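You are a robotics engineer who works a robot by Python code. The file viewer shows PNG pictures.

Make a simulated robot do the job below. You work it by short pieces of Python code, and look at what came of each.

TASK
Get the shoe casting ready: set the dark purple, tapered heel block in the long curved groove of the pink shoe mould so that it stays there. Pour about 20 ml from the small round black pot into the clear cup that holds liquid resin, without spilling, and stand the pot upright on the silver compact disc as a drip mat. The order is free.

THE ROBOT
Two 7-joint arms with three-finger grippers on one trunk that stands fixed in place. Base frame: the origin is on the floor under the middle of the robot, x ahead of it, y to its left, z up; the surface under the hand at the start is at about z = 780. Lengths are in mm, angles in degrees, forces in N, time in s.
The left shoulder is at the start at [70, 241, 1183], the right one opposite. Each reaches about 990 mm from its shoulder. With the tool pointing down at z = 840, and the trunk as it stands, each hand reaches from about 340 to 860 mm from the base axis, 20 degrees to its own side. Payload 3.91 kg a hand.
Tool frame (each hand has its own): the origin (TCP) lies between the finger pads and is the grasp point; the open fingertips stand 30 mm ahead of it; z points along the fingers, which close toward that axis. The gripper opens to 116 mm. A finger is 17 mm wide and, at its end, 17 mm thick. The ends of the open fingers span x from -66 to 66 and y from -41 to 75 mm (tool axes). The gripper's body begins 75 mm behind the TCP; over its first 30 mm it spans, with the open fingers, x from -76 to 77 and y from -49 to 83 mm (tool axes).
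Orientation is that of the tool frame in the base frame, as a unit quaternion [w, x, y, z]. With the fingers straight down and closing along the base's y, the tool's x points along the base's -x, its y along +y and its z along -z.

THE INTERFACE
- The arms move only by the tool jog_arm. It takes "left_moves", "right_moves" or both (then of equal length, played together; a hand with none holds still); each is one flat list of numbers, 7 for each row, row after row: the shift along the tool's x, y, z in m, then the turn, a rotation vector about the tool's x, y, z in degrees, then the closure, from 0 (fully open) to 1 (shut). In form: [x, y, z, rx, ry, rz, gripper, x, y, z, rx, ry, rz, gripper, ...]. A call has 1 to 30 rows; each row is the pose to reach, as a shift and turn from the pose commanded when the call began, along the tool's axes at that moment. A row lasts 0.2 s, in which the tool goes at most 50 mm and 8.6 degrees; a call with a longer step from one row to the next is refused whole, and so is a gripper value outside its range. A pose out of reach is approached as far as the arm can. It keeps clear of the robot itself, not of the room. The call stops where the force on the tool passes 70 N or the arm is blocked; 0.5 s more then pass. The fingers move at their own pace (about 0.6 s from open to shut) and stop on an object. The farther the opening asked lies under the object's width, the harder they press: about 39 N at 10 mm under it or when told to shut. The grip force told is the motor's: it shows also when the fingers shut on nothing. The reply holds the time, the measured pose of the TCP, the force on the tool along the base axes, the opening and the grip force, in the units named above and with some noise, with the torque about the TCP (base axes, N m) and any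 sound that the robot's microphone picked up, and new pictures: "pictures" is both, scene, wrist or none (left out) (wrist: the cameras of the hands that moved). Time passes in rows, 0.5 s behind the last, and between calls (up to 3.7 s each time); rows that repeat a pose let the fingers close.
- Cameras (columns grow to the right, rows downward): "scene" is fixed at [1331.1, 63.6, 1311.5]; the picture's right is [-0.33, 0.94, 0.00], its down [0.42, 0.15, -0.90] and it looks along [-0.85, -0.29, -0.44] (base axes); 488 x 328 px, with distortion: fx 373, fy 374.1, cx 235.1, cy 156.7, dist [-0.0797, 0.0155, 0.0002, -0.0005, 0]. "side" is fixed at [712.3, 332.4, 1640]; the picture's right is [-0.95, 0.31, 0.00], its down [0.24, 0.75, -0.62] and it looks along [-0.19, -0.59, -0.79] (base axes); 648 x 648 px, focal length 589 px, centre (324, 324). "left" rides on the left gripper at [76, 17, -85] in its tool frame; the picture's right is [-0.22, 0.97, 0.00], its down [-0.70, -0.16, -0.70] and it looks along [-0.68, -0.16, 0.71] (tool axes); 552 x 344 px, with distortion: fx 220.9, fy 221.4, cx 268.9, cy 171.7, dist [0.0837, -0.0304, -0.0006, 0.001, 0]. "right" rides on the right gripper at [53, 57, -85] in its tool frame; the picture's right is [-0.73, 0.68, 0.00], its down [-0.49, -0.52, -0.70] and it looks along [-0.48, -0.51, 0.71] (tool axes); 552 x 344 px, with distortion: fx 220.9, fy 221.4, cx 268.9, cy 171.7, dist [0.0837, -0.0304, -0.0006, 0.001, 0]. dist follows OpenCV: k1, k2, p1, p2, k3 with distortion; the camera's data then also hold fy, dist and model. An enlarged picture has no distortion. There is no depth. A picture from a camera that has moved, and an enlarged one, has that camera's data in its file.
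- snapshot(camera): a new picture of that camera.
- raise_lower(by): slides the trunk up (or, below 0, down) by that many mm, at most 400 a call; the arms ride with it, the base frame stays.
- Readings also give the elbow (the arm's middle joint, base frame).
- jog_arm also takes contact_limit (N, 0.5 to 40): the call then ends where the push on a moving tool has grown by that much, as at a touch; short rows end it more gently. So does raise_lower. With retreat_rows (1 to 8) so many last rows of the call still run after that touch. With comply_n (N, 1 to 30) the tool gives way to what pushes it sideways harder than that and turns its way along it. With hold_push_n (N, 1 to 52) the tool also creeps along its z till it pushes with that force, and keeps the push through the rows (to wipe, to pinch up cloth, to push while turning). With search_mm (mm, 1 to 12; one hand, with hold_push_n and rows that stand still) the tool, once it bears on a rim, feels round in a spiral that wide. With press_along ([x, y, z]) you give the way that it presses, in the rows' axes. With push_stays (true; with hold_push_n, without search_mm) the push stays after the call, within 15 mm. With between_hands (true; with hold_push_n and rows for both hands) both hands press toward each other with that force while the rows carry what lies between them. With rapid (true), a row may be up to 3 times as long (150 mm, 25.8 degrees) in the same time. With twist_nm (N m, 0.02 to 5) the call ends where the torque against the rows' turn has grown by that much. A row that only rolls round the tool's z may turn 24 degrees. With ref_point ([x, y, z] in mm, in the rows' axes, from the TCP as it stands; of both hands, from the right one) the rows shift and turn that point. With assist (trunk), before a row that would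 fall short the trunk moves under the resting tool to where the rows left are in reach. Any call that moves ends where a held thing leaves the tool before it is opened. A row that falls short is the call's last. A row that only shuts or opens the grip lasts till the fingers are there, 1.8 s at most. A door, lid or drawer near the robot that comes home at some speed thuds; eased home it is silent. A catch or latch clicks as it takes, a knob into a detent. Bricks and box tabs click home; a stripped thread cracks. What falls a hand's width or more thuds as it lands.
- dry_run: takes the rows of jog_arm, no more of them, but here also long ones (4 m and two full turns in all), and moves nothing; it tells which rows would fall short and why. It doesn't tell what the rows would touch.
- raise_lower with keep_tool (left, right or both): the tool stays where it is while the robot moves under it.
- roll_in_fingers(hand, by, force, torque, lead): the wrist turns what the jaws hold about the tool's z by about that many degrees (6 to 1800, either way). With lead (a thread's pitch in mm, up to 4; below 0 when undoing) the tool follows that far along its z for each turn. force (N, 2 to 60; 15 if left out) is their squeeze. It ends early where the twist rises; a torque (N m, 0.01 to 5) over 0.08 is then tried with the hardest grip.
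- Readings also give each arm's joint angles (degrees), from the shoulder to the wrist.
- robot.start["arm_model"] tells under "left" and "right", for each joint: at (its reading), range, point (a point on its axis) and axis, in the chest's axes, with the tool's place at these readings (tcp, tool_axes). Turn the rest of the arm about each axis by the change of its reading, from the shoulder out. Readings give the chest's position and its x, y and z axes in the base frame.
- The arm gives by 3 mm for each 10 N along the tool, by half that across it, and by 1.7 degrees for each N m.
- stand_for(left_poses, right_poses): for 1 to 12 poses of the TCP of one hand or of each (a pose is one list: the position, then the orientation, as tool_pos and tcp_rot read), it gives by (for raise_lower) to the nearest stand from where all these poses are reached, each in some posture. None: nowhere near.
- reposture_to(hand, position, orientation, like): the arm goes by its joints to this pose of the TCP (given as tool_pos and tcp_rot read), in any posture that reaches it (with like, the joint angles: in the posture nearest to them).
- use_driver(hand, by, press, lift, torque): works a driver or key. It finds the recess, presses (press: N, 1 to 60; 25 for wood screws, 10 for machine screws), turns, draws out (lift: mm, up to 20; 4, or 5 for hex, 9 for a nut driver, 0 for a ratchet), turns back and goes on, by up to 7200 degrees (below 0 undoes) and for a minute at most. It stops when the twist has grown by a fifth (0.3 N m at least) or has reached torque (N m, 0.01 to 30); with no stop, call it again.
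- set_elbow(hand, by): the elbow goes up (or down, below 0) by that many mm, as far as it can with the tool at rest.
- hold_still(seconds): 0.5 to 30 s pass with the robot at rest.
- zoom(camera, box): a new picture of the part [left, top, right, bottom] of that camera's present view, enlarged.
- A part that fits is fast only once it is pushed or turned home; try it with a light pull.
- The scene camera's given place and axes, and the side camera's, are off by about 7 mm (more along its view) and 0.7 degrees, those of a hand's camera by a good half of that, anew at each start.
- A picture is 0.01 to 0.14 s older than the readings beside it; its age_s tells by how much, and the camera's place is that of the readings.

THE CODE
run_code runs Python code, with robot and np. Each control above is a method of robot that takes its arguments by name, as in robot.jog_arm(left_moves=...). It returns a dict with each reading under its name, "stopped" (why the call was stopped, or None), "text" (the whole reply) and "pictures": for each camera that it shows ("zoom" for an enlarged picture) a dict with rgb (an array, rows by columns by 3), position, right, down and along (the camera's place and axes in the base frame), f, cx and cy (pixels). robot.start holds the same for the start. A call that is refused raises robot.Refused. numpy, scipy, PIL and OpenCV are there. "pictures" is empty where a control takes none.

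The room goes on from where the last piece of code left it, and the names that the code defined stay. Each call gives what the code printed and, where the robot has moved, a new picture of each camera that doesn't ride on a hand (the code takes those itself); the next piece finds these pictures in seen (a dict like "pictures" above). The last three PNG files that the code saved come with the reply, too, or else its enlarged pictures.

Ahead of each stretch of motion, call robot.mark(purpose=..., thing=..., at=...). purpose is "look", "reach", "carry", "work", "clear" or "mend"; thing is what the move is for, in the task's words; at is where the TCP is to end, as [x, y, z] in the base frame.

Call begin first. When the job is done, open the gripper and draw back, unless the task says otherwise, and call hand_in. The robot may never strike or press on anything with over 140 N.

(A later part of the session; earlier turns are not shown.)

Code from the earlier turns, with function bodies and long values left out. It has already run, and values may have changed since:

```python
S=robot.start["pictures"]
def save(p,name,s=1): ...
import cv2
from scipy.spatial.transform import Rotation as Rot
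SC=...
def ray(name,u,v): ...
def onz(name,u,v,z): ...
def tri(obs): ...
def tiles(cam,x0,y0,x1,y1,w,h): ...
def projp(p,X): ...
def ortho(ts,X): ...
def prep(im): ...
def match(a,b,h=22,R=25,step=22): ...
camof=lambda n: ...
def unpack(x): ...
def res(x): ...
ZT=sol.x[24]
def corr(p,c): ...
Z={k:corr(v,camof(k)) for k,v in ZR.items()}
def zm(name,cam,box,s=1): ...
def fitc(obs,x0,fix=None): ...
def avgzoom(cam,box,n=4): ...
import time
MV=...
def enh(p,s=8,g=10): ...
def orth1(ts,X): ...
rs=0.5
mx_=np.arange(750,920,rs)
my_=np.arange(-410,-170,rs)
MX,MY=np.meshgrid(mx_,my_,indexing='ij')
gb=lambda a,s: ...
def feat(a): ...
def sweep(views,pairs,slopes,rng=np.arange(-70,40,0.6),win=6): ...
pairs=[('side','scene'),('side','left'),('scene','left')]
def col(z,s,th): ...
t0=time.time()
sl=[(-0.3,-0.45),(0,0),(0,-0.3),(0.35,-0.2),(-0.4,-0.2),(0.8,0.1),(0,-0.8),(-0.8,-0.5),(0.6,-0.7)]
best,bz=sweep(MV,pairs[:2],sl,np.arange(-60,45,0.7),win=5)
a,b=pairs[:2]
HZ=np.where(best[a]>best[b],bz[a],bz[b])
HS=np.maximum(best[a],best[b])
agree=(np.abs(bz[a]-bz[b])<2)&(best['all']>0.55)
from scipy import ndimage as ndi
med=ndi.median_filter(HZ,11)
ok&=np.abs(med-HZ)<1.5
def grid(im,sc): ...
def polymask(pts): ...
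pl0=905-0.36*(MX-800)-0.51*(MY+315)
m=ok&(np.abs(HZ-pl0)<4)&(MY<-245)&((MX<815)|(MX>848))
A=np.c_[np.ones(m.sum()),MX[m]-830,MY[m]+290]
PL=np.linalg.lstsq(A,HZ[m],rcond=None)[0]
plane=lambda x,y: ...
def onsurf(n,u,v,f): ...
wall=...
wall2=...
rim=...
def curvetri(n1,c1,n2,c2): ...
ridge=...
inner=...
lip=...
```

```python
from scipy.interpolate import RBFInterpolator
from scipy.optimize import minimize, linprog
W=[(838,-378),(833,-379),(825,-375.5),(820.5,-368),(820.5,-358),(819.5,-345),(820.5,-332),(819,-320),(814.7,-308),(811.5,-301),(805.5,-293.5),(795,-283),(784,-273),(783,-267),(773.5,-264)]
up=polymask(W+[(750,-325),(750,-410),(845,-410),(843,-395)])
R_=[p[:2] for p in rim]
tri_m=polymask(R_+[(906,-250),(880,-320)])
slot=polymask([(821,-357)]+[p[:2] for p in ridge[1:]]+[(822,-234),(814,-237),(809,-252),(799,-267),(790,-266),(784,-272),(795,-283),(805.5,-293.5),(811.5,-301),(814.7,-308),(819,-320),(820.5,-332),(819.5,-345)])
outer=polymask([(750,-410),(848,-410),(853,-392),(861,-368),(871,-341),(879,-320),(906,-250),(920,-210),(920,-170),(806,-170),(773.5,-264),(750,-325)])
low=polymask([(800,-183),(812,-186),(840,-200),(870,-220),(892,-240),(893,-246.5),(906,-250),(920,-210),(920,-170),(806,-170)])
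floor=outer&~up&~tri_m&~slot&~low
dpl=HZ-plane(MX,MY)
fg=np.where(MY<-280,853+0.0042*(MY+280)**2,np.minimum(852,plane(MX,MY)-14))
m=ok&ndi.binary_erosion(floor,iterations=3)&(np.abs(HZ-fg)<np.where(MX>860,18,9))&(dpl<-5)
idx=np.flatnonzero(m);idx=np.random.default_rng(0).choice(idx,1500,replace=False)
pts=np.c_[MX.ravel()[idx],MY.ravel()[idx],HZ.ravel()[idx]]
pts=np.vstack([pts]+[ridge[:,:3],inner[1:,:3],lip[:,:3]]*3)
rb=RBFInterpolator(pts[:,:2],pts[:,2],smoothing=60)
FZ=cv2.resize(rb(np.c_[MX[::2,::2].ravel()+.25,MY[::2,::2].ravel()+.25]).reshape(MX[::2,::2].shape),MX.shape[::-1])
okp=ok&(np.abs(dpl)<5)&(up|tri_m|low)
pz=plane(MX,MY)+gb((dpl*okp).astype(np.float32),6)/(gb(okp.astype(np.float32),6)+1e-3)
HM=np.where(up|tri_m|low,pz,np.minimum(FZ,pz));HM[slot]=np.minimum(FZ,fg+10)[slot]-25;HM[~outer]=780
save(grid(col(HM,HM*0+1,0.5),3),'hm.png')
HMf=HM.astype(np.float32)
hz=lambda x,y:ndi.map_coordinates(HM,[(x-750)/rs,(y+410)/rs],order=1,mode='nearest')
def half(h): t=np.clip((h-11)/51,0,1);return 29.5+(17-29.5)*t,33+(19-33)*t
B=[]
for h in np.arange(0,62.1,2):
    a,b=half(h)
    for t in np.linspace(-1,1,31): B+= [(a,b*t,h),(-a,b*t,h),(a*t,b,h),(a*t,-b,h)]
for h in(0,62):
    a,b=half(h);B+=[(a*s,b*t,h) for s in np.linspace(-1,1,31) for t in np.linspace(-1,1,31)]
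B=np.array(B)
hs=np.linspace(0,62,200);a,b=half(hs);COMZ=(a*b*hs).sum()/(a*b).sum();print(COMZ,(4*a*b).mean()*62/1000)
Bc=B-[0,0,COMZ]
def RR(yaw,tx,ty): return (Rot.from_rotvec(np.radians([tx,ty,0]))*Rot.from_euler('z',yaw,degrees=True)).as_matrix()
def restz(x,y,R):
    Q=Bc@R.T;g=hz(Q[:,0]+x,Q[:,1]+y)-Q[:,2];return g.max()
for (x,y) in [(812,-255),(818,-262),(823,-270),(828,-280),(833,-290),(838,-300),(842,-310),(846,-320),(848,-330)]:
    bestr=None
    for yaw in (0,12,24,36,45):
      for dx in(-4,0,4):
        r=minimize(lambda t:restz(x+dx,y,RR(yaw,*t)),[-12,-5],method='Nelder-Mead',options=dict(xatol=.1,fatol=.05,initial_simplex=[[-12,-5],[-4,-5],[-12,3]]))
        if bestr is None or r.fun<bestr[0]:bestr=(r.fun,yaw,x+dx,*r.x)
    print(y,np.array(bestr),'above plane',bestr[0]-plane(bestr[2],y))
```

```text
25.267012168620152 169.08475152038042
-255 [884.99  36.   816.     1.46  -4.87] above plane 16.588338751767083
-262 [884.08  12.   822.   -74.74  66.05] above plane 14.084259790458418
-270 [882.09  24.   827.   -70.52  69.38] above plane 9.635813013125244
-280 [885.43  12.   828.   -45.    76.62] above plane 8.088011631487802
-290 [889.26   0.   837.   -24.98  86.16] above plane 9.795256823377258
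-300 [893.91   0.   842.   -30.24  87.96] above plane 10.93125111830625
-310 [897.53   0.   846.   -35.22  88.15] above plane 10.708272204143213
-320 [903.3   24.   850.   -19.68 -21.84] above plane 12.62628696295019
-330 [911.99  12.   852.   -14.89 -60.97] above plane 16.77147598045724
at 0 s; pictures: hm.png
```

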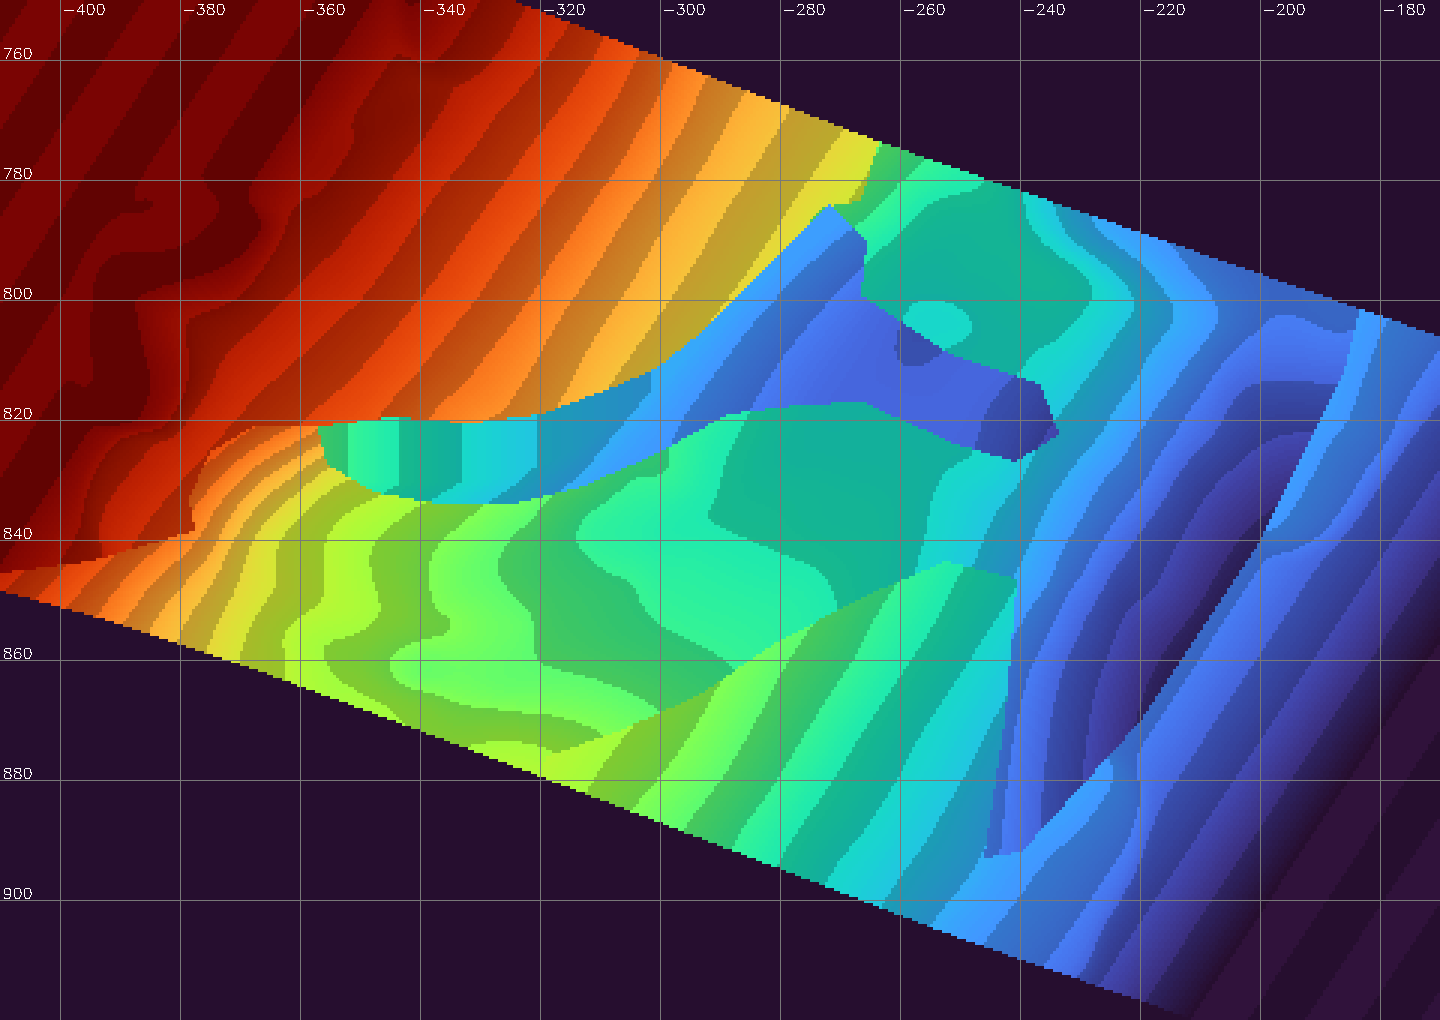

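```python
zz=np.arange(800,960,1.);H1=HM[::2,::2]
occ=zz[None,None,:]<H1[...,None]
sdf=(ndi.distance_transform_edt(~occ)-ndi.distance_transform_edt(occ));sdf=sdf-0.5*np.sign(sdf);sdf=ndi.gaussian_filter(sdf,1.0).astype(np.float32)
gs=np.gradient(ndi.gaussian_filter(sdf,1.2))
Bs=Bc[::3]
def sim(x,R,mu,T=0.7,dt=2.5e-4):
    x=np.array(x,float);v=np.zeros(3);w=np.zeros(3);I=520.;k=9810/0.08
    for n in range(int(T/dt)):
        if n%10==0:
            Q=Bs@R.T;c=(Q+x-[750,-410,800]).T;near=Bs[ndi.map_coordinates(sdf,c,order=1,mode='nearest')<1.5]
        F=np.array([0,0,-9810.]);M=np.zeros(3)
        if len(near):
            Q=near@R.T;c=(Q+x-[750,-410,800]).T;d=ndi.map_coordinates(sdf,c,order=1,mode='nearest');m=d<0
            if m.any():
                Q=Q[m];c=c[:,m];N=np.stack([ndi.map_coordinates(g,c,order=1,mode='nearest') for g in gs],1);N/=np.linalg.norm(N,axis=1)[:,None]+1e-9
                vv=v+np.cross(w,Q);vn=(vv*N).sum(1);fn=np.maximum(-k*d[m]/3-300*vn/len(Q),0);vt=vv-vn[:,None]*N
                f=fn[:,None]*(N-mu*vt/np.maximum(np.linalg.norm(vt,axis=1),4)[:,None]);F+=f.sum(0);M=np.cross(Q,f).sum(0)
        v+=F*dt;w+=M/I*dt;x+=v*dt;R=cv2.Rodrigues(w*dt)[0]@R
        if x[2]<850:break
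    return x,R,np.linalg.norm(v)
cand={}
for (x,y) in [(815,-255),(820,-265),(827,-275),(833,-285),(838,-295),(843,-305),(846,-315),(848,-325)]:
    o=[]
    for yaw in (0,12,24,36):
      for dx in(-6,-3,0,3,6):
        for tx in range(-24,1,3):
            for ty in range(-21,7,3):
                R=RR(yaw,tx,ty);Q=Bs@R.T;o.append(((hz(Q[:,0]+x+dx,Q[:,1]+y)-Q[:,2]).max(),yaw,x+dx,tx,ty))
    b=min(o);cand[y]=b;print(y,np.array(b),'above plane',round(b[0]-plane(b[2],y),1))
t0=time.time()
for y in(-265,-285,-305):
    b=cand[y]
    for mu in(0.25,0.6):
        x,R,v=sim([b[2],y,b[0]+1],RR(b[1],b[3],b[4]),mu,T=0.5);print(y,mu,x,R[:,2],round(v,1))
print(time.time()-t0)
```

```text
-255 [883.97  24.   821.    -3.    -9.  ] above plane 17.3
-265 [885.74  24.   826.    -3.   -12.  ] above plane 15.6
-275 [884.16  36.   827.    -9.   -18.  ] above plane 9.1
-285 [887.33  24.   833.    -9.   -18.  ] above plane 9.1
-295 [891.14  24.   838.   -12.   -18.  ] above plane 9.4
-305 [896.18  36.   849.    -9.   -15.  ] above plane 13.0
-315 [900.19  24.   852.   -15.   -15.  ] above plane 12.8
-325 [905.92  24.   854.   -21.   -21.  ] above plane 14.0
-265 0.25 [ 825.71 -265.76  884.98] [-0.2   0.02  0.98] 0.4
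-265 0.6 [ 826.07 -265.94  884.96] [-0.2   0.02  0.98] 0.5
-285 0.25 [ 825.   -272.86  881.11] [-0.29  0.19  0.94] 1.7
-285 0.6 [ 831.99 -283.7   885.45] [-0.3   0.18  0.94] 1.0
-305 0.25 [ 824.44 -270.5   880.95] [-0.34  0.18  0.92] 0.4
-305 0.6 [ 847.77 -303.2   894.04] [-0.27  0.18  0.95] 2.1
1.498173713684082
at 0 s; pictures: none, as the robot has not moved
```

```python
def q2R(q): return Rot.from_quat([q[1],q[2],q[3],q[0]]).as_matrix()
def R2q(R): q=Rot.from_matrix(R).as_quat();return [q[3],q[0],q[1],q[2]]
Rz=lambda a:Rot.from_euler('z',a,degrees=True).as_matrix()
RV=lambda v:Rot.from_rotvec(np.radians(v)).as_matrix()
R0=np.diag([-1.,1,-1])
def toolR(yaz,lean=0,laz=0):
    # yaz: azimuth of tool +y (single finger); tool z leans toward azimuth laz
    ax=np.array([np.sin(np.radians(laz)),-np.cos(np.radians(laz)),0])
    return RV(ax*lean)@Rz(yaz-90)@R0
CMD={h:(np.array(robot.start[h+'_tool_pos']),R0.copy()) for h in('left','right')}
def row(h,p,R,g,frm=None):
    p0,Rc=frm or CMD[h]
    return [*(Rc.T@(np.array(p)-p0)/1000),*np.degrees(Rot.from_matrix(Rc.T@R).as_rotvec()),g]
POT=np.array([830.7,-31.6]);CUP=np.array([580.9,-11.6]);DISC=np.array([604.7,-173.7]);HEEL=np.array([600.4,-381.7])
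for h,az in(('left',-20),('right',15)):
    for lean in(6,8,10,12,14,16,18,20):
        R=toolR(az,lean,az);p=[*POT,822]
        r=robot.stand_for(**{h+'_poses':[list(map(float,p+R2q(R)))]})
        d=robot.dry_run(**{h+'_moves':[float(x) for x in row(h,p,R,0.2)]})
        print(h,lean,r['text'].replace('\n',' | ')[:150],'||',d['text'].replace('\n',' | ')[:400])
```

```text
left 6 by: None || left hand would fall short: row 1 (row 1: the arm is stretched; short by 45.0 mm and 10.0 degrees; no clear posture reaches the last pose from here; it does with the tool turned by [-10.0, -28.0, 0.0] degrees about the base axes; with assist the robot looks for a place from which the rows are in reach)
left 8 by: None || left hand would fall short: row 1 (row 1: the arm is stretched; short by 35.0 mm and 8.0 degrees; no clear posture reaches the last pose from here; it does with the tool turned by [-10.0, -28.0, 0.0] degrees about the base axes; with assist the robot looks for a place from which the rows are in reach)
left 10 by: None || left hand would fall short: row 1 (row 1: the arm is stretched; short by 24.0 mm and 6.0 degrees; no clear posture reaches the last pose from here; it does with the tool turned by [-10.0, -28.0, 0.0] degrees about the base axes; with assist the robot looks for a place from which the rows are in reach)
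left 12 by: None || left hand would fall short: row 1 (row 1: the arm is stretched; short by 15.0 mm and 4.0 degrees; the last pose is in reach with the trunk moved by -100.0 mm; with assist the robot looks for a place from which the rows are in reach)
left 14 by: None || left hand would fall short: row 1 (row 1: the arm is stretched; short by 4.0 mm and 1.0 degrees; the last pose is in reach with the trunk moved by -50.0 mm; with assist the robot looks for a place from which the rows are in reach)
left 16 by: None || every row is in reach
left 18 by: None || every row is in reach
left 20 by: None || every row is in reach
right 6 by: None || right hand would fall short: row 1 (row 1: the arm is stretched; short by 23.0 mm and 3.0 degrees; no clear posture reaches the last pose from here; it does with the tool turned by [8.0, -29.0, 0.0] degrees about the base axes; with assist the robot looks for a place from which the rows are in reach)
right 8 by: None || right hand would fall short: row 1 (row 1: the arm is stretched; short by 11.0 mm and 1.0 degrees; the last pose is in reach with the trunk moved by -50.0 mm; with assist the robot looks for a place from which the rows are in reach)
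right 10 by: None || every row is in reach
right 12 by: None || every row is in reach
right 14 by: None || every row is in reach
right 16 by: None || every row is in reach
right 18 by: -100.0 || every row is in reach
right 20 by: -100.0 || every row is in reach
at 0 s; pictures: scene, side
```

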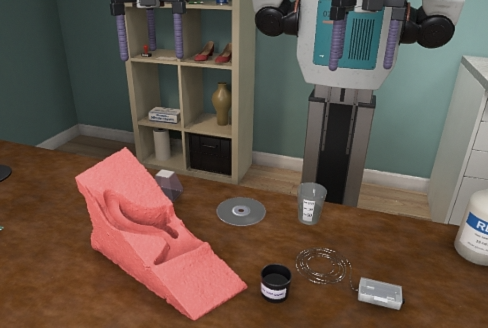

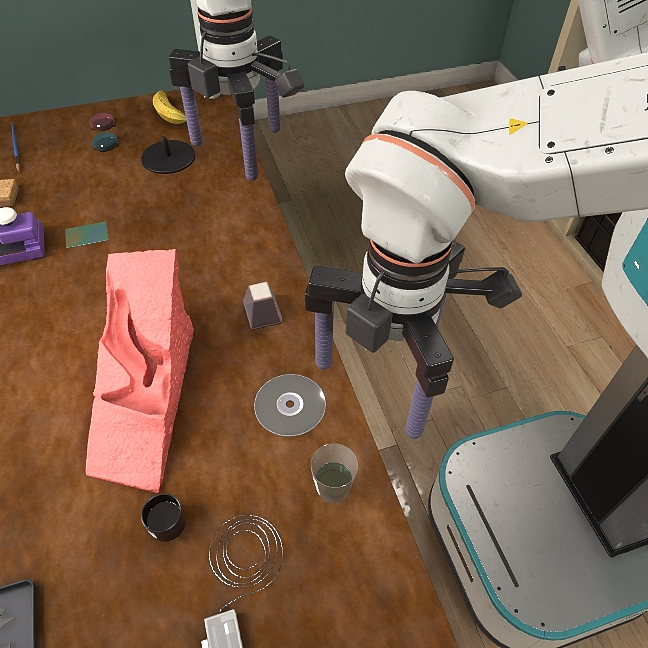

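```python
zm('c_rf','scene',[95,0,205,74],2);zm('c_lf','scene',[305,10,415,84],2)
zm('s_rf','side',[170,80,290,200],1);zm('s_lf','side',[305,315,445,455],1)
def tips(h,pos=None,R=None,r=66.5,z=30):
    p,Rr=CMD[h] if pos is None else (pos,R)
    return np.array([p+Rr@[r*np.cos(a),r*np.sin(a),z] for a in np.radians([90,210,330])])
def draw(name,curves,cols=None,s=None):
    p=Z[name];s=s or SC[name];im=cv2.resize(p['rgb'],None,fx=s,fy=s,interpolation=cv2.INTER_CUBIC)
    for i,c in enumerate(curves):
        u,v,z=projp(p,np.array(c))
        if (z<=0).any():continue
        cv2.polylines(im,[np.round((np.c_[u,v]*s-.5)*16).astype(np.int32)],False,(cols[i] if cols else (0,255,0)),1,cv2.LINE_AA,4)
    return im
th=np.linspace(0,2*np.pi,73)
circ=lambda c,r,R=np.eye(3):np.array(c)+(np.c_[r*np.cos(th),r*np.sin(th),0*th])@R.T
cv_=lambda h:[circ(t,8.5) for t in tips(h,z=21.5)]+[circ(t,.5) for t in tips(h)]+[circ(t,8.5) for t in tips(h,z=-30)]
save(np.hstack([draw('c_rf',cv_('right')),draw('c_lf',cv_('left'))]),'a.png');save(np.hstack([draw('s_rf',cv_('right'),s=1.5),draw('s_lf',cv_('left'),s=1.5)]),'b.png')
import os
for n in('c_rf','c_lf','s_rf','s_lf'):os.remove(n+'.png')
```

```text
at 0 s; pictures: a.png, b.png
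```

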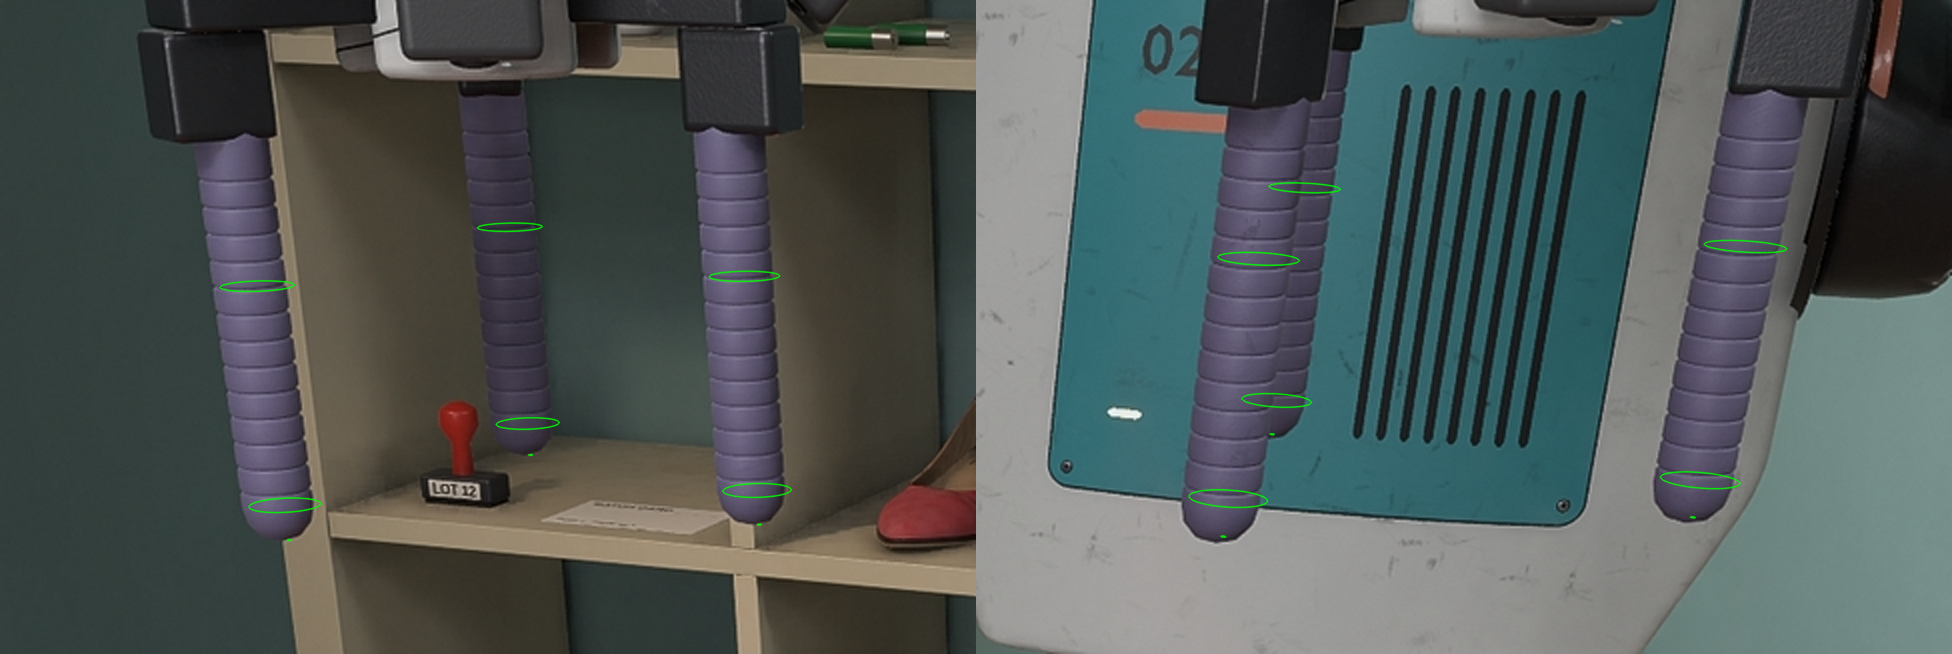

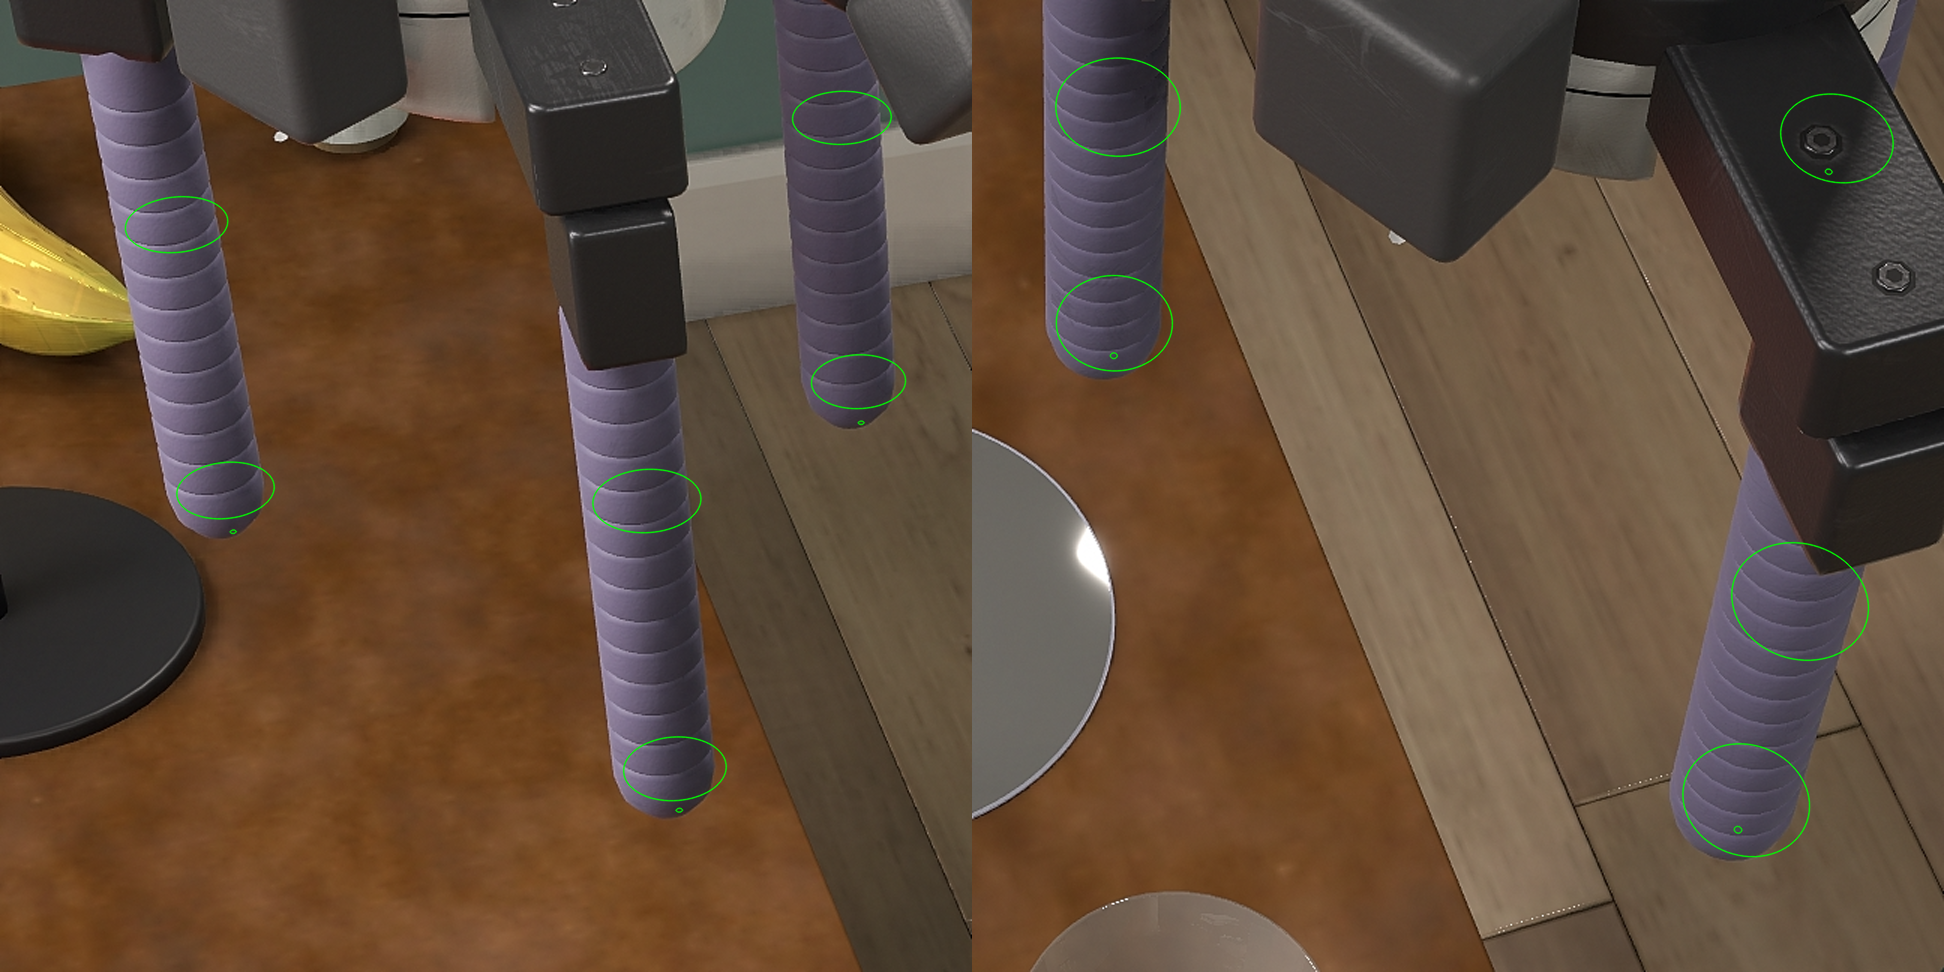

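```python
SC['s_rf']=SC['s_lf']=1.5
tr=tips('right',z=21.5);tl=tips('left',z=21.5)
ob=[([('c_rf',750,490),('s_rf',663,768)],tr[0]),([('c_rf',276,506),('s_rf',214,489)],tr[1]),([('c_rf',523,424),('s_rf',848,382)],tr[2]),([('c_lf',716,483),('s_lf',760,797)],tl[0]),([('c_lf',244,504),('s_lf',131,322)],tl[1])]
dd=[]
for o,t in ob:
    X,e=tri(o);dd.append(t-X);print(t-X,e)
OFF=np.mean(dd,0);print('robot = camworld +',OFF)
# heel plan
hc=37.   # height of fingertip ball centre over block base
a_,b_=half(hc);pin=b_+8.5/np.cos(np.radians(15.4));rg=pin/np.cos(np.radians(30));print('finger radius',rg,'opening',2*(rg-8.5))
Rg=toolR(0);pg=np.array([HEEL[0]+(rg-1)/2,HEEL[1],ZT+hc+21.5])+OFF
Rb=RR(27,-10,-17);com=np.array([834.,-284.,0]);com[2]=restz(com[0],com[1],Rb)
com0=np.array([*HEEL,ZT+COMZ])
pp=com+OFF+Rb@(pg-OFF-com0);Rp=Rb@Rg;print(pg,com,pp,Rp[:,2])
for r_ in(rg,rg+6,rg+10):
    print(r_,[ndi.map_coordinates(sdf,(tips('right',pp-OFF,Rp,r_,z)-[750,-410,800]).T,order=1,mode='nearest')-8.5 for z in(21.5,10)])
fl=lambda rows:[float(x) for r in rows for x in r]
print(robot.dry_run(right_moves=fl([row('right',pg+[0,0,100],Rg,.2),row('right',pg,Rg,.2),row('right',pg+[0,0,130],Rg,.5),row('right',pp+[0,0,75],Rp,.5),row('right',pp-[0,0,5],Rp,.5)]))['text'])
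```

```text
[-1.85  0.89 -0.2 ] [0.24 0.24]
[-1.85  1.19 -0.01] [0.11 0.11]
[-1.84  0.37 -0.12] [0.06 0.06]
[-1.34  1.53  0.62] [0.25 0.25]
[-1.24  1.51  1.13] [0.09 0.09]
robot = camworld + [-1.62  1.1   0.29]
finger radius 40.04420630616858 opening 63.088412612337166
[ 618.3  -380.6   838.21] [ 834.   -284.    887.46] [ 839.57 -268.04  922.58] [ 0.29 -0.17 -0.94]
40.04420630616858 [array([45.73, 18.98, 27.36], dtype=float32), array([55.08, 21.32, 28.32], dtype=float32)]
46.04420630616858 [array([49.26, 17.31, 24.48], dtype=float32), array([58.56, 19.63, 25.51], dtype=float32)]
50.04420630616858 [array([51.65, 16.43, 23.04], dtype=float32), array([60.9 , 18.52, 24.11], dtype=float32)]
every row is in reach
at 0 s; pictures: scene, side
```

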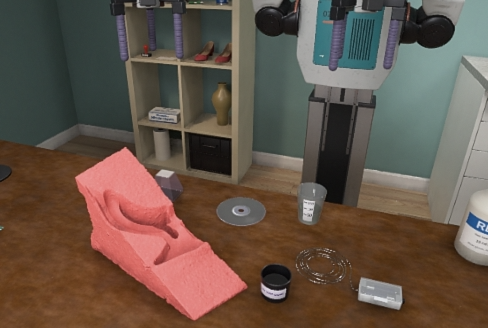

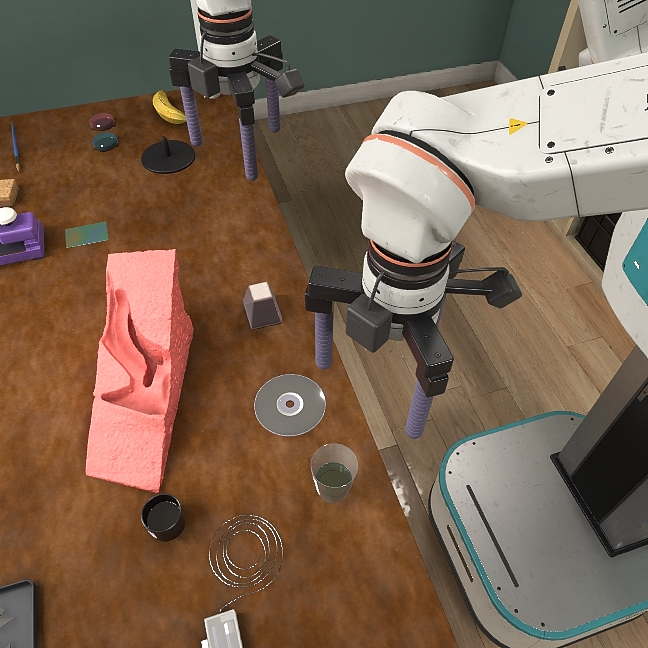

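```python
from scipy.spatial.transform import Slerp
from scipy.interpolate import BSpline
GR={'left':0.,'right':0.}
gw=lambda w:float(np.clip(1-w/116,0,1))
ss=lambda t:(lambda t:t*t*(3-2*t))(np.clip(t,0,1))
def ease(n,a=0.3,b=0.3):
    t=(np.arange(n)+.5)/n;v=np.minimum(1,np.minimum(t/a if a else 1,(1-t)/b if b else 1))*np.ones(n);s=np.cumsum(v);return s/s[-1]
def curve(ctrl):
    c=np.array(ctrl,float);k=min(2,len(c)-1);kn=np.r_[[0]*k,np.linspace(0,1,len(c)-k+1),[1]*k]
    X=BSpline(kn,c,k)(np.linspace(0,1,600));L=np.r_[0,np.cumsum(np.linalg.norm(np.diff(X,axis=0),axis=1))]
    return (lambda s:np.array([np.interp(s*L[-1],L,X[:,i]) for i in range(3)])),L[-1]
def slerp(Ra,Rb,t): return Ra@Rot.from_rotvec(t*Rot.from_matrix(Ra.T@Rb).as_rotvec()).as_matrix()
def plan(h,ctrl,R1,g1,n,rw=(0,1),gwn=(0,1),frm=None,g0=None,a=.3,b=.3):
    p0,Ra=frm or CMD[h];g0=GR[h] if g0 is None else g0;f,L=curve([p0]+list(ctrl))
    return [(f(s),slerp(Ra,R1,np.clip((s-rw[0])/(rw[1]-rw[0]),0,1)),g0+(g1-g0)*np.clip((s-gwn[0])/(gwn[1]-gwn[0]),0,1)) for s in ease(n,a,b)]
def steps(h,ps):
    pr=[CMD[h]]+[q[:2] for q in ps]
    return max(np.linalg.norm(a[0]-b[0]) for a,b in zip(pr,pr[1:])),max(np.degrees(Rot.from_matrix(a[1].T@b[1]).magnitude()) for a,b in zip(pr,pr[1:]))
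def meas(h,r=None):
    r=r or LAST;return np.array(r[h+'_tool_pos']),q2R(r[h+'_tcp_rot'])
def go(h,ps,quiet=False,**kw):
    global LAST
    LAST=r=robot.jog_arm(**{h+'_moves':fl([row(h,*q) for q in ps])},**kw)
    GR[h]=ps[-1][2];pm,Rm=meas(h)
    CMD[h]=(pm,Rm) if r['stopped'] else (np.array(ps[-1][0]),ps[-1][1])
    if not quiet: print('\n'.join(l for l in r['text'].split('\n') if not l.startswith('left' if h=='right' else 'right')))
    print('stopped:',r['stopped'],'err',pm-ps[-1][0],np.degrees(Rot.from_matrix(Rm@ps[-1][1].T).as_rotvec()));return r
def dry(h,ps): print(steps(h,ps),robot.dry_run(**{h+'_moves':fl([row(h,*q) for q in ps])})['text'])
ps=plan('right',[pg+[0,0,110],pg],Rg,gw(86),19,rw=(0,.82),gwn=(0.1,.7))
print(steps('right',ps))
robot.mark(purpose='reach',thing='dark purple, tapered heel block',at=pg.tolist())
go('right',ps)
def heelwire(c,R=np.eye(3)):
    ring=lambda h:np.array([(sx*half(h)[0],sy*half(h)[1],h-COMZ) for sx,sy in[(1,1),(-1,1),(-1,-1),(1,-1),(1,1)]])
    rr=[ring(0),ring(11),ring(62)];return [q@R.T+c for q in [rr[0],rr[2]]+[np.array([r[i] for r in rr]) for i in range(4)]]
def boxat(cam,X,w):
    p=corr(S[cam],cam);u,v,_=projp(p,np.array(X));H,W_=S[cam]['rgb'].shape[:2];h=w*H/W_
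    x=np.clip(u-w/2,0,W_-w);y=np.clip(v-h/2,0,H-h);return [x,y,x+w,y+h]
def fing(h):
    p,R=meas(h);r=LAST[h+'_width']/2+8.5;return [circ(t,8.5,R) for t in tips(h,p-OFF,R,r,21.5)]
def look(X,curves,ws=110,wc=100,name='a.png'):
    zm('s_x','side',boxat('side',X,ws));zm('c_x','scene',boxat('scene',X,wc),2);os.remove('s_x.png');os.remove('c_x.png')
    a=draw('s_x',curves);b=draw('c_x',curves);hh=min(len(a),len(b));save(np.hstack([a[:hh],b[:hh]]),name)
look(com0+[0,0,20],fing('right')+heelwire(com0))
save(robot.snapshot(camera='right')['pictures']['right'],'w.png',2)
```

```text
(np.float64(24.77266543812797), np.float64(8.242552781259043))
t: 4.8
right_tool_pos: [617.6, -379.1, 840.8]
right_tcp_rot: [0.001, 0.707, 0.707, 0.001]
right_contact_force: [-0.4, -0.1, -0.1]
right_ft_torque: [0.01, 0.02, -0.05]
right_width: 86.8
right_grasp_force: 0.1
right_joint angles: [122.8, -4.0, -22.9, 92.7, 47.5, -44.3, 62.2]
right_elbow: [396.3, -228.9, 1361.6]
right joints allow a turn about the tool's z of: [120.0, -310.0]
trunk travel left (down, up): [-720.0, 120.0]
chest position: [4.4, -0.5, 1183.7]
chest axes: [[1.0, 0.0, -0.0041], [0.0, 1.0, 0.0006], [0.0041, -0.0006, 1.0]]
stopped: None err [-0.7   1.5   2.59] [ 0.   -0.16 -0.  ]
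at 5 s; pictures: scene, side, a.png, w.png
```

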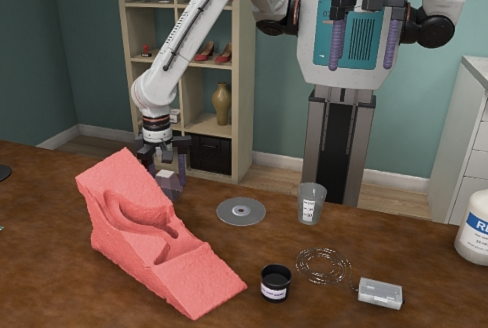

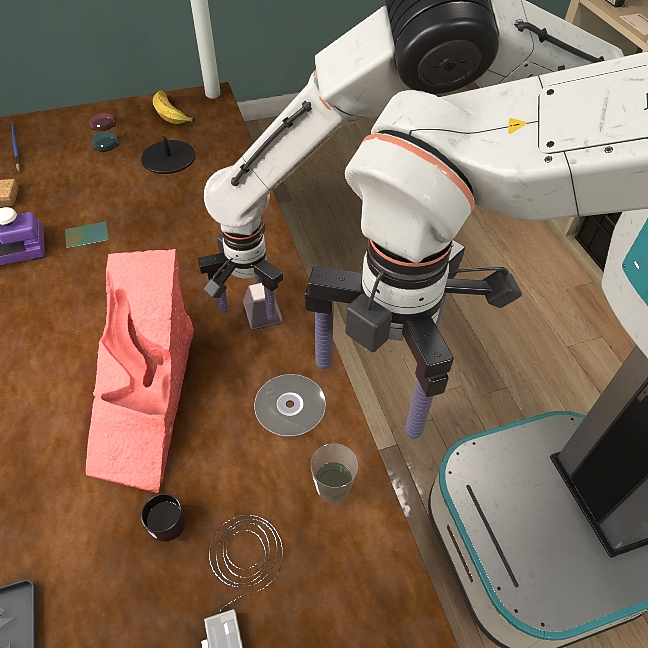

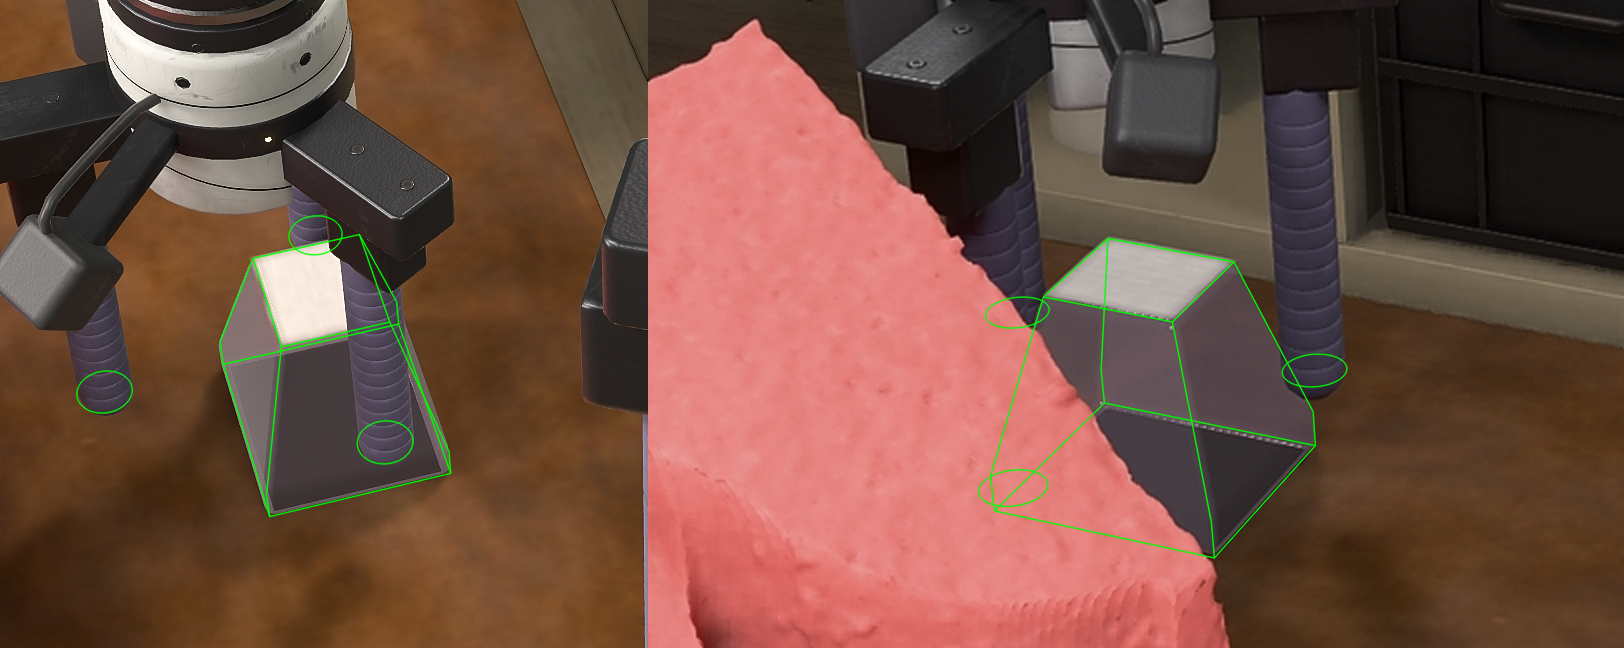

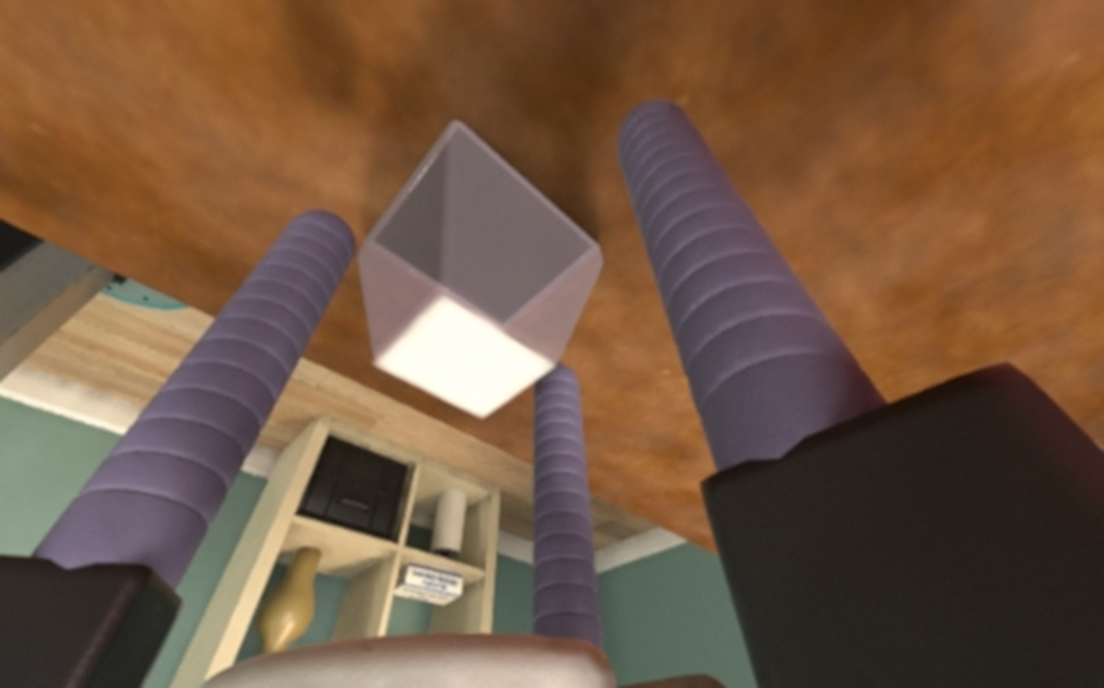

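```python
pc=pg+[0.3,-1,-1.5]
go('right',[(pc,Rg,gw(76)),(pc,Rg,gw(67)),(pc,Rg,gw(59)),(pc,Rg,gw(52))])
look(com0+[0,0,20],fing('right')+heelwire(com0))
w0=robot.snapshot(camera='right')['pictures']['right'];save(w0,'w.png',2)
```

```text
t: 15.5
right_tool_pos: [618.2, -380.5, 839.3]
right_tcp_rot: [-0.001, 0.707, 0.707, -0.001]
right_contact_force: [0.9, 0.1, 0.8]
right_mean force: [0.52, 0.14, 0.73]
right_ft_torque: [-0.05, 0.07, -0.03]
right_width: 63.4
right_grasp_force: 37.2
right_joint angles: [122.5, -3.8, -23.0, 92.4, 47.4, -44.5, 62.3]
right_elbow: [400.1, -228.3, 1356.4]
right joints allow a turn about the tool's z of: [120.0, -310.0]
trunk travel left (down, up): [-720.0, 120.0]
chest position: [5.4, 0.1, 1182.0]
chest axes: [[1.0, 0.0, -0.0042], [0.0, 1.0, 0.0007], [0.0042, -0.0007, 1.0]]
stopped: None err [-0.4   1.1   2.59] [-0.    0.16 -0.  ]
at 17 s; pictures: scene, side, a.png, w.png
```

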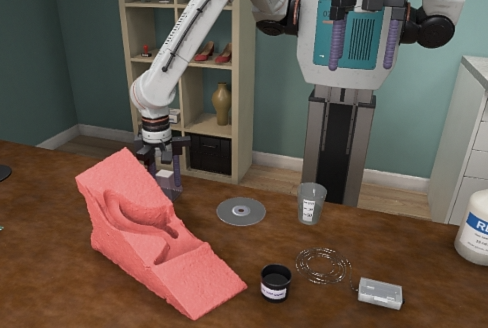

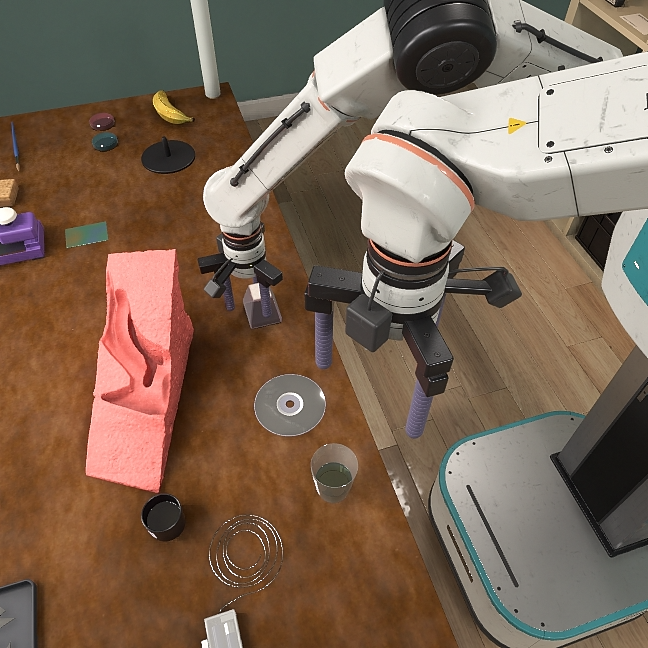

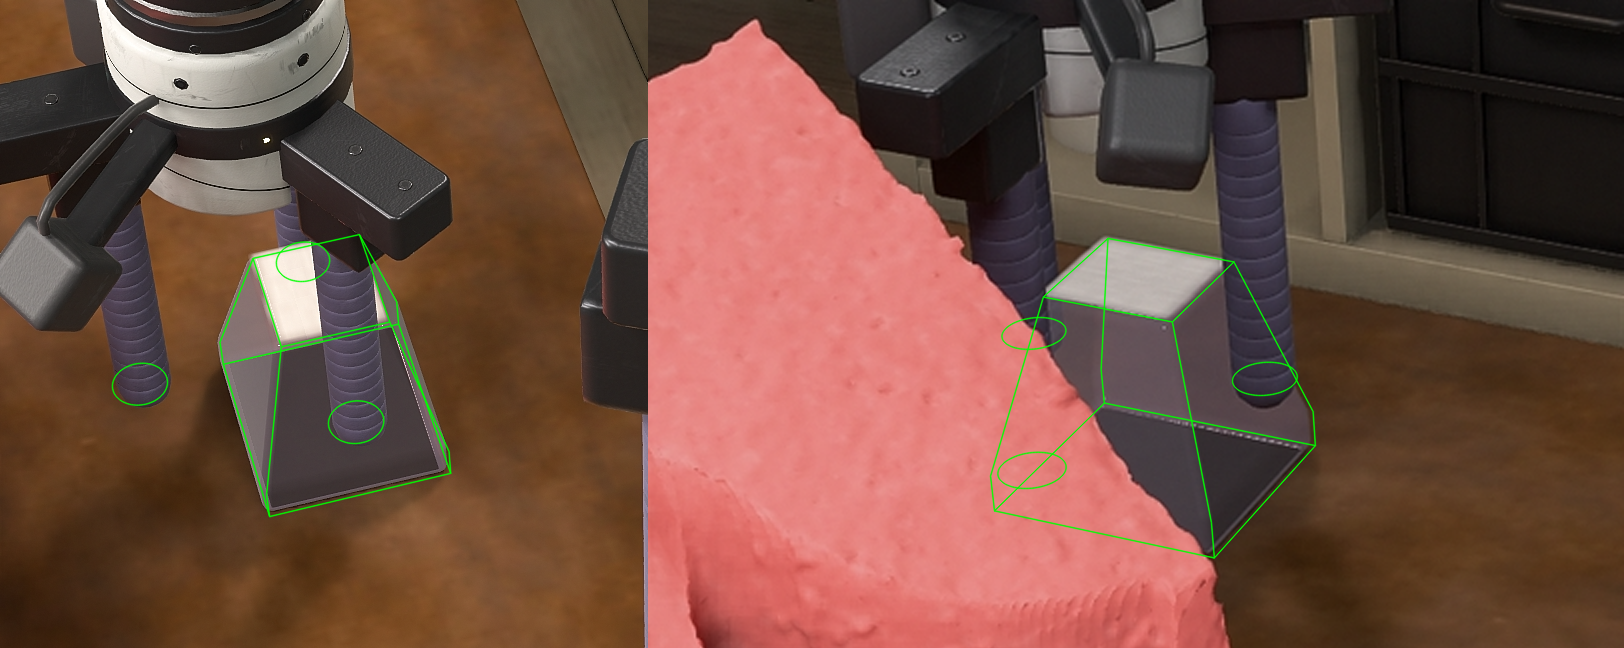

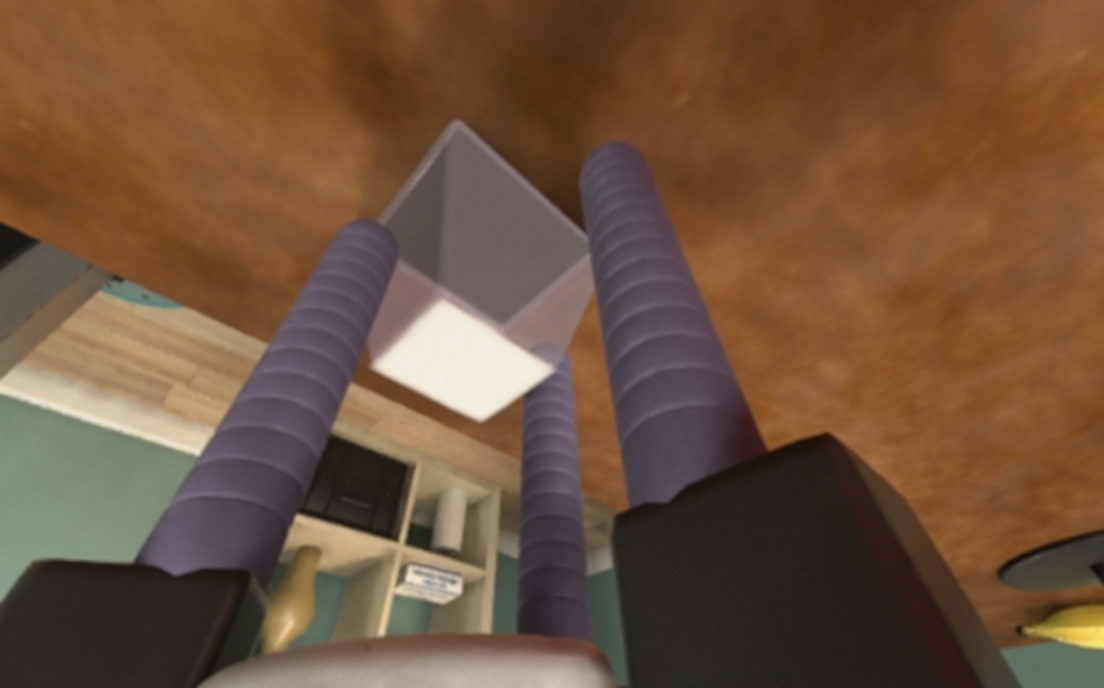

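```python
CMD['right']=(meas('right')[0],Rg)
com0=com0+[0.5,-0.5,0]
relc=Rg.T@(com0+OFF-CMD['right'][0]);print(relc)
pp=com+OFF-Rp@relc
from matplotlib.path import Path as _P
```

```text
[ -0.6  -18.92  34.32]
Traceback (most recent call last):
  File "code22", line 6, in <module>
    from matplotlib.path import Path as _P
ModuleNotFoundError: No module named 'matplotlib'
at 17 s; pictures: none, as the robot has not moved
```

```python
mpoly=np.array([(722,-398),(836,-450),(950,-140),(832,-78)],np.float32)
def mouldz(X):
    ins=np.array([cv2.pointPolygonTest(mpoly,(float(x),float(y)),True)>-12 for x,y in X[:,:2]])
    return np.where(ins,plane(X[:,0],X[:,1]),ZT)
hov=pp+[2,1,48]
ps=plan('right',[CMD['right'][0]+[0,0,110],[700,-300,1025],pp+[0,0,105],hov],Rp,GR['right'],20,rw=(0.12,0.85))
print([round(float(((Q:=Bs[::5]@(R@Rg.T).T+p+R@relc-OFF)[:,2]-mouldz(Q)).min())) for p,R,g in ps])
dry('right',ps)
```

```text
[2, 10, 22, 38, 59, 83, 108, 129, 145, 158, 22, 31, 29, 43, 49, 44, 33, 23, 16, 14]
(np.float64(28.77638180414923), np.float64(3.2610639229896576)) every row is in reach
at 19 s; pictures: scene, side
```

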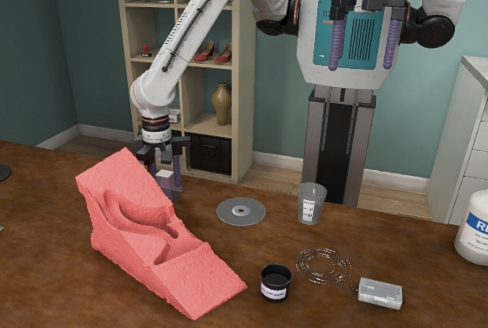

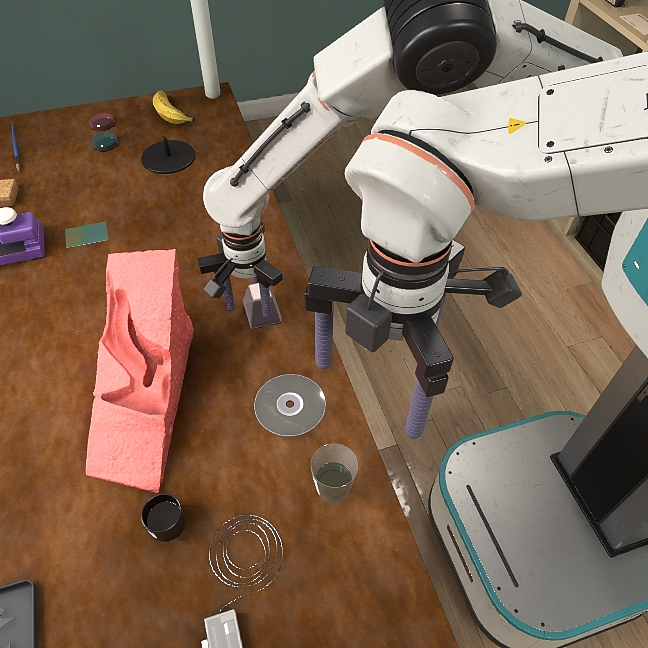

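```python
ps=plan('right',[CMD['right'][0]+[0,0,120],[690,-300,1030],pp+[0,0,105],hov],Rp,GR['right'],21,rw=(0.12,0.85))
robot.mark(purpose='carry',thing='dark purple, tapered heel block',at=pp.tolist())
go('right',ps)
pm,Rm=meas('right');cb=pm+Rm@relc-OFF
look(cb-[0,0,20],fing('right')+heelwire(cb,Rm@Rg.T),130,120)
w1=robot.snapshot(camera='right')['pictures']['right'];save(w1,'w.png',2)
```

```text
t: 23.8
right_tool_pos: [841.0, -265.5, 970.0]
right_tcp_rot: [0.172, 0.514, 0.841, 0.003]
right_contact_force: [0.8, 0.0, -2.1]
right_ft_torque: [0.01, 0.0, 0.02]
right_width: 63.4
right_grasp_force: 37.4
right_joint angles: [117.8, -11.2, -18.0, 56.5, 27.9, -54.1, 73.6]
right_elbow: [409.2, -181.3, 1325.7]
right joints allow a turn about the tool's z of: [100.0, -280.0]
trunk travel left (down, up): [-720.0, 120.0]
chest position: [5.6, -0.8, 1182.3]
chest axes: [[1.0, 0.0, -0.0049], [0.0, 1.0, 0.0004], [0.0049, -0.0004, 1.0]]
stopped: None err [ 0.51  1.11 -1.32] [-0.07 -0.05  0.13]
at 25 s; pictures: scene, side, a.png, w.png
```

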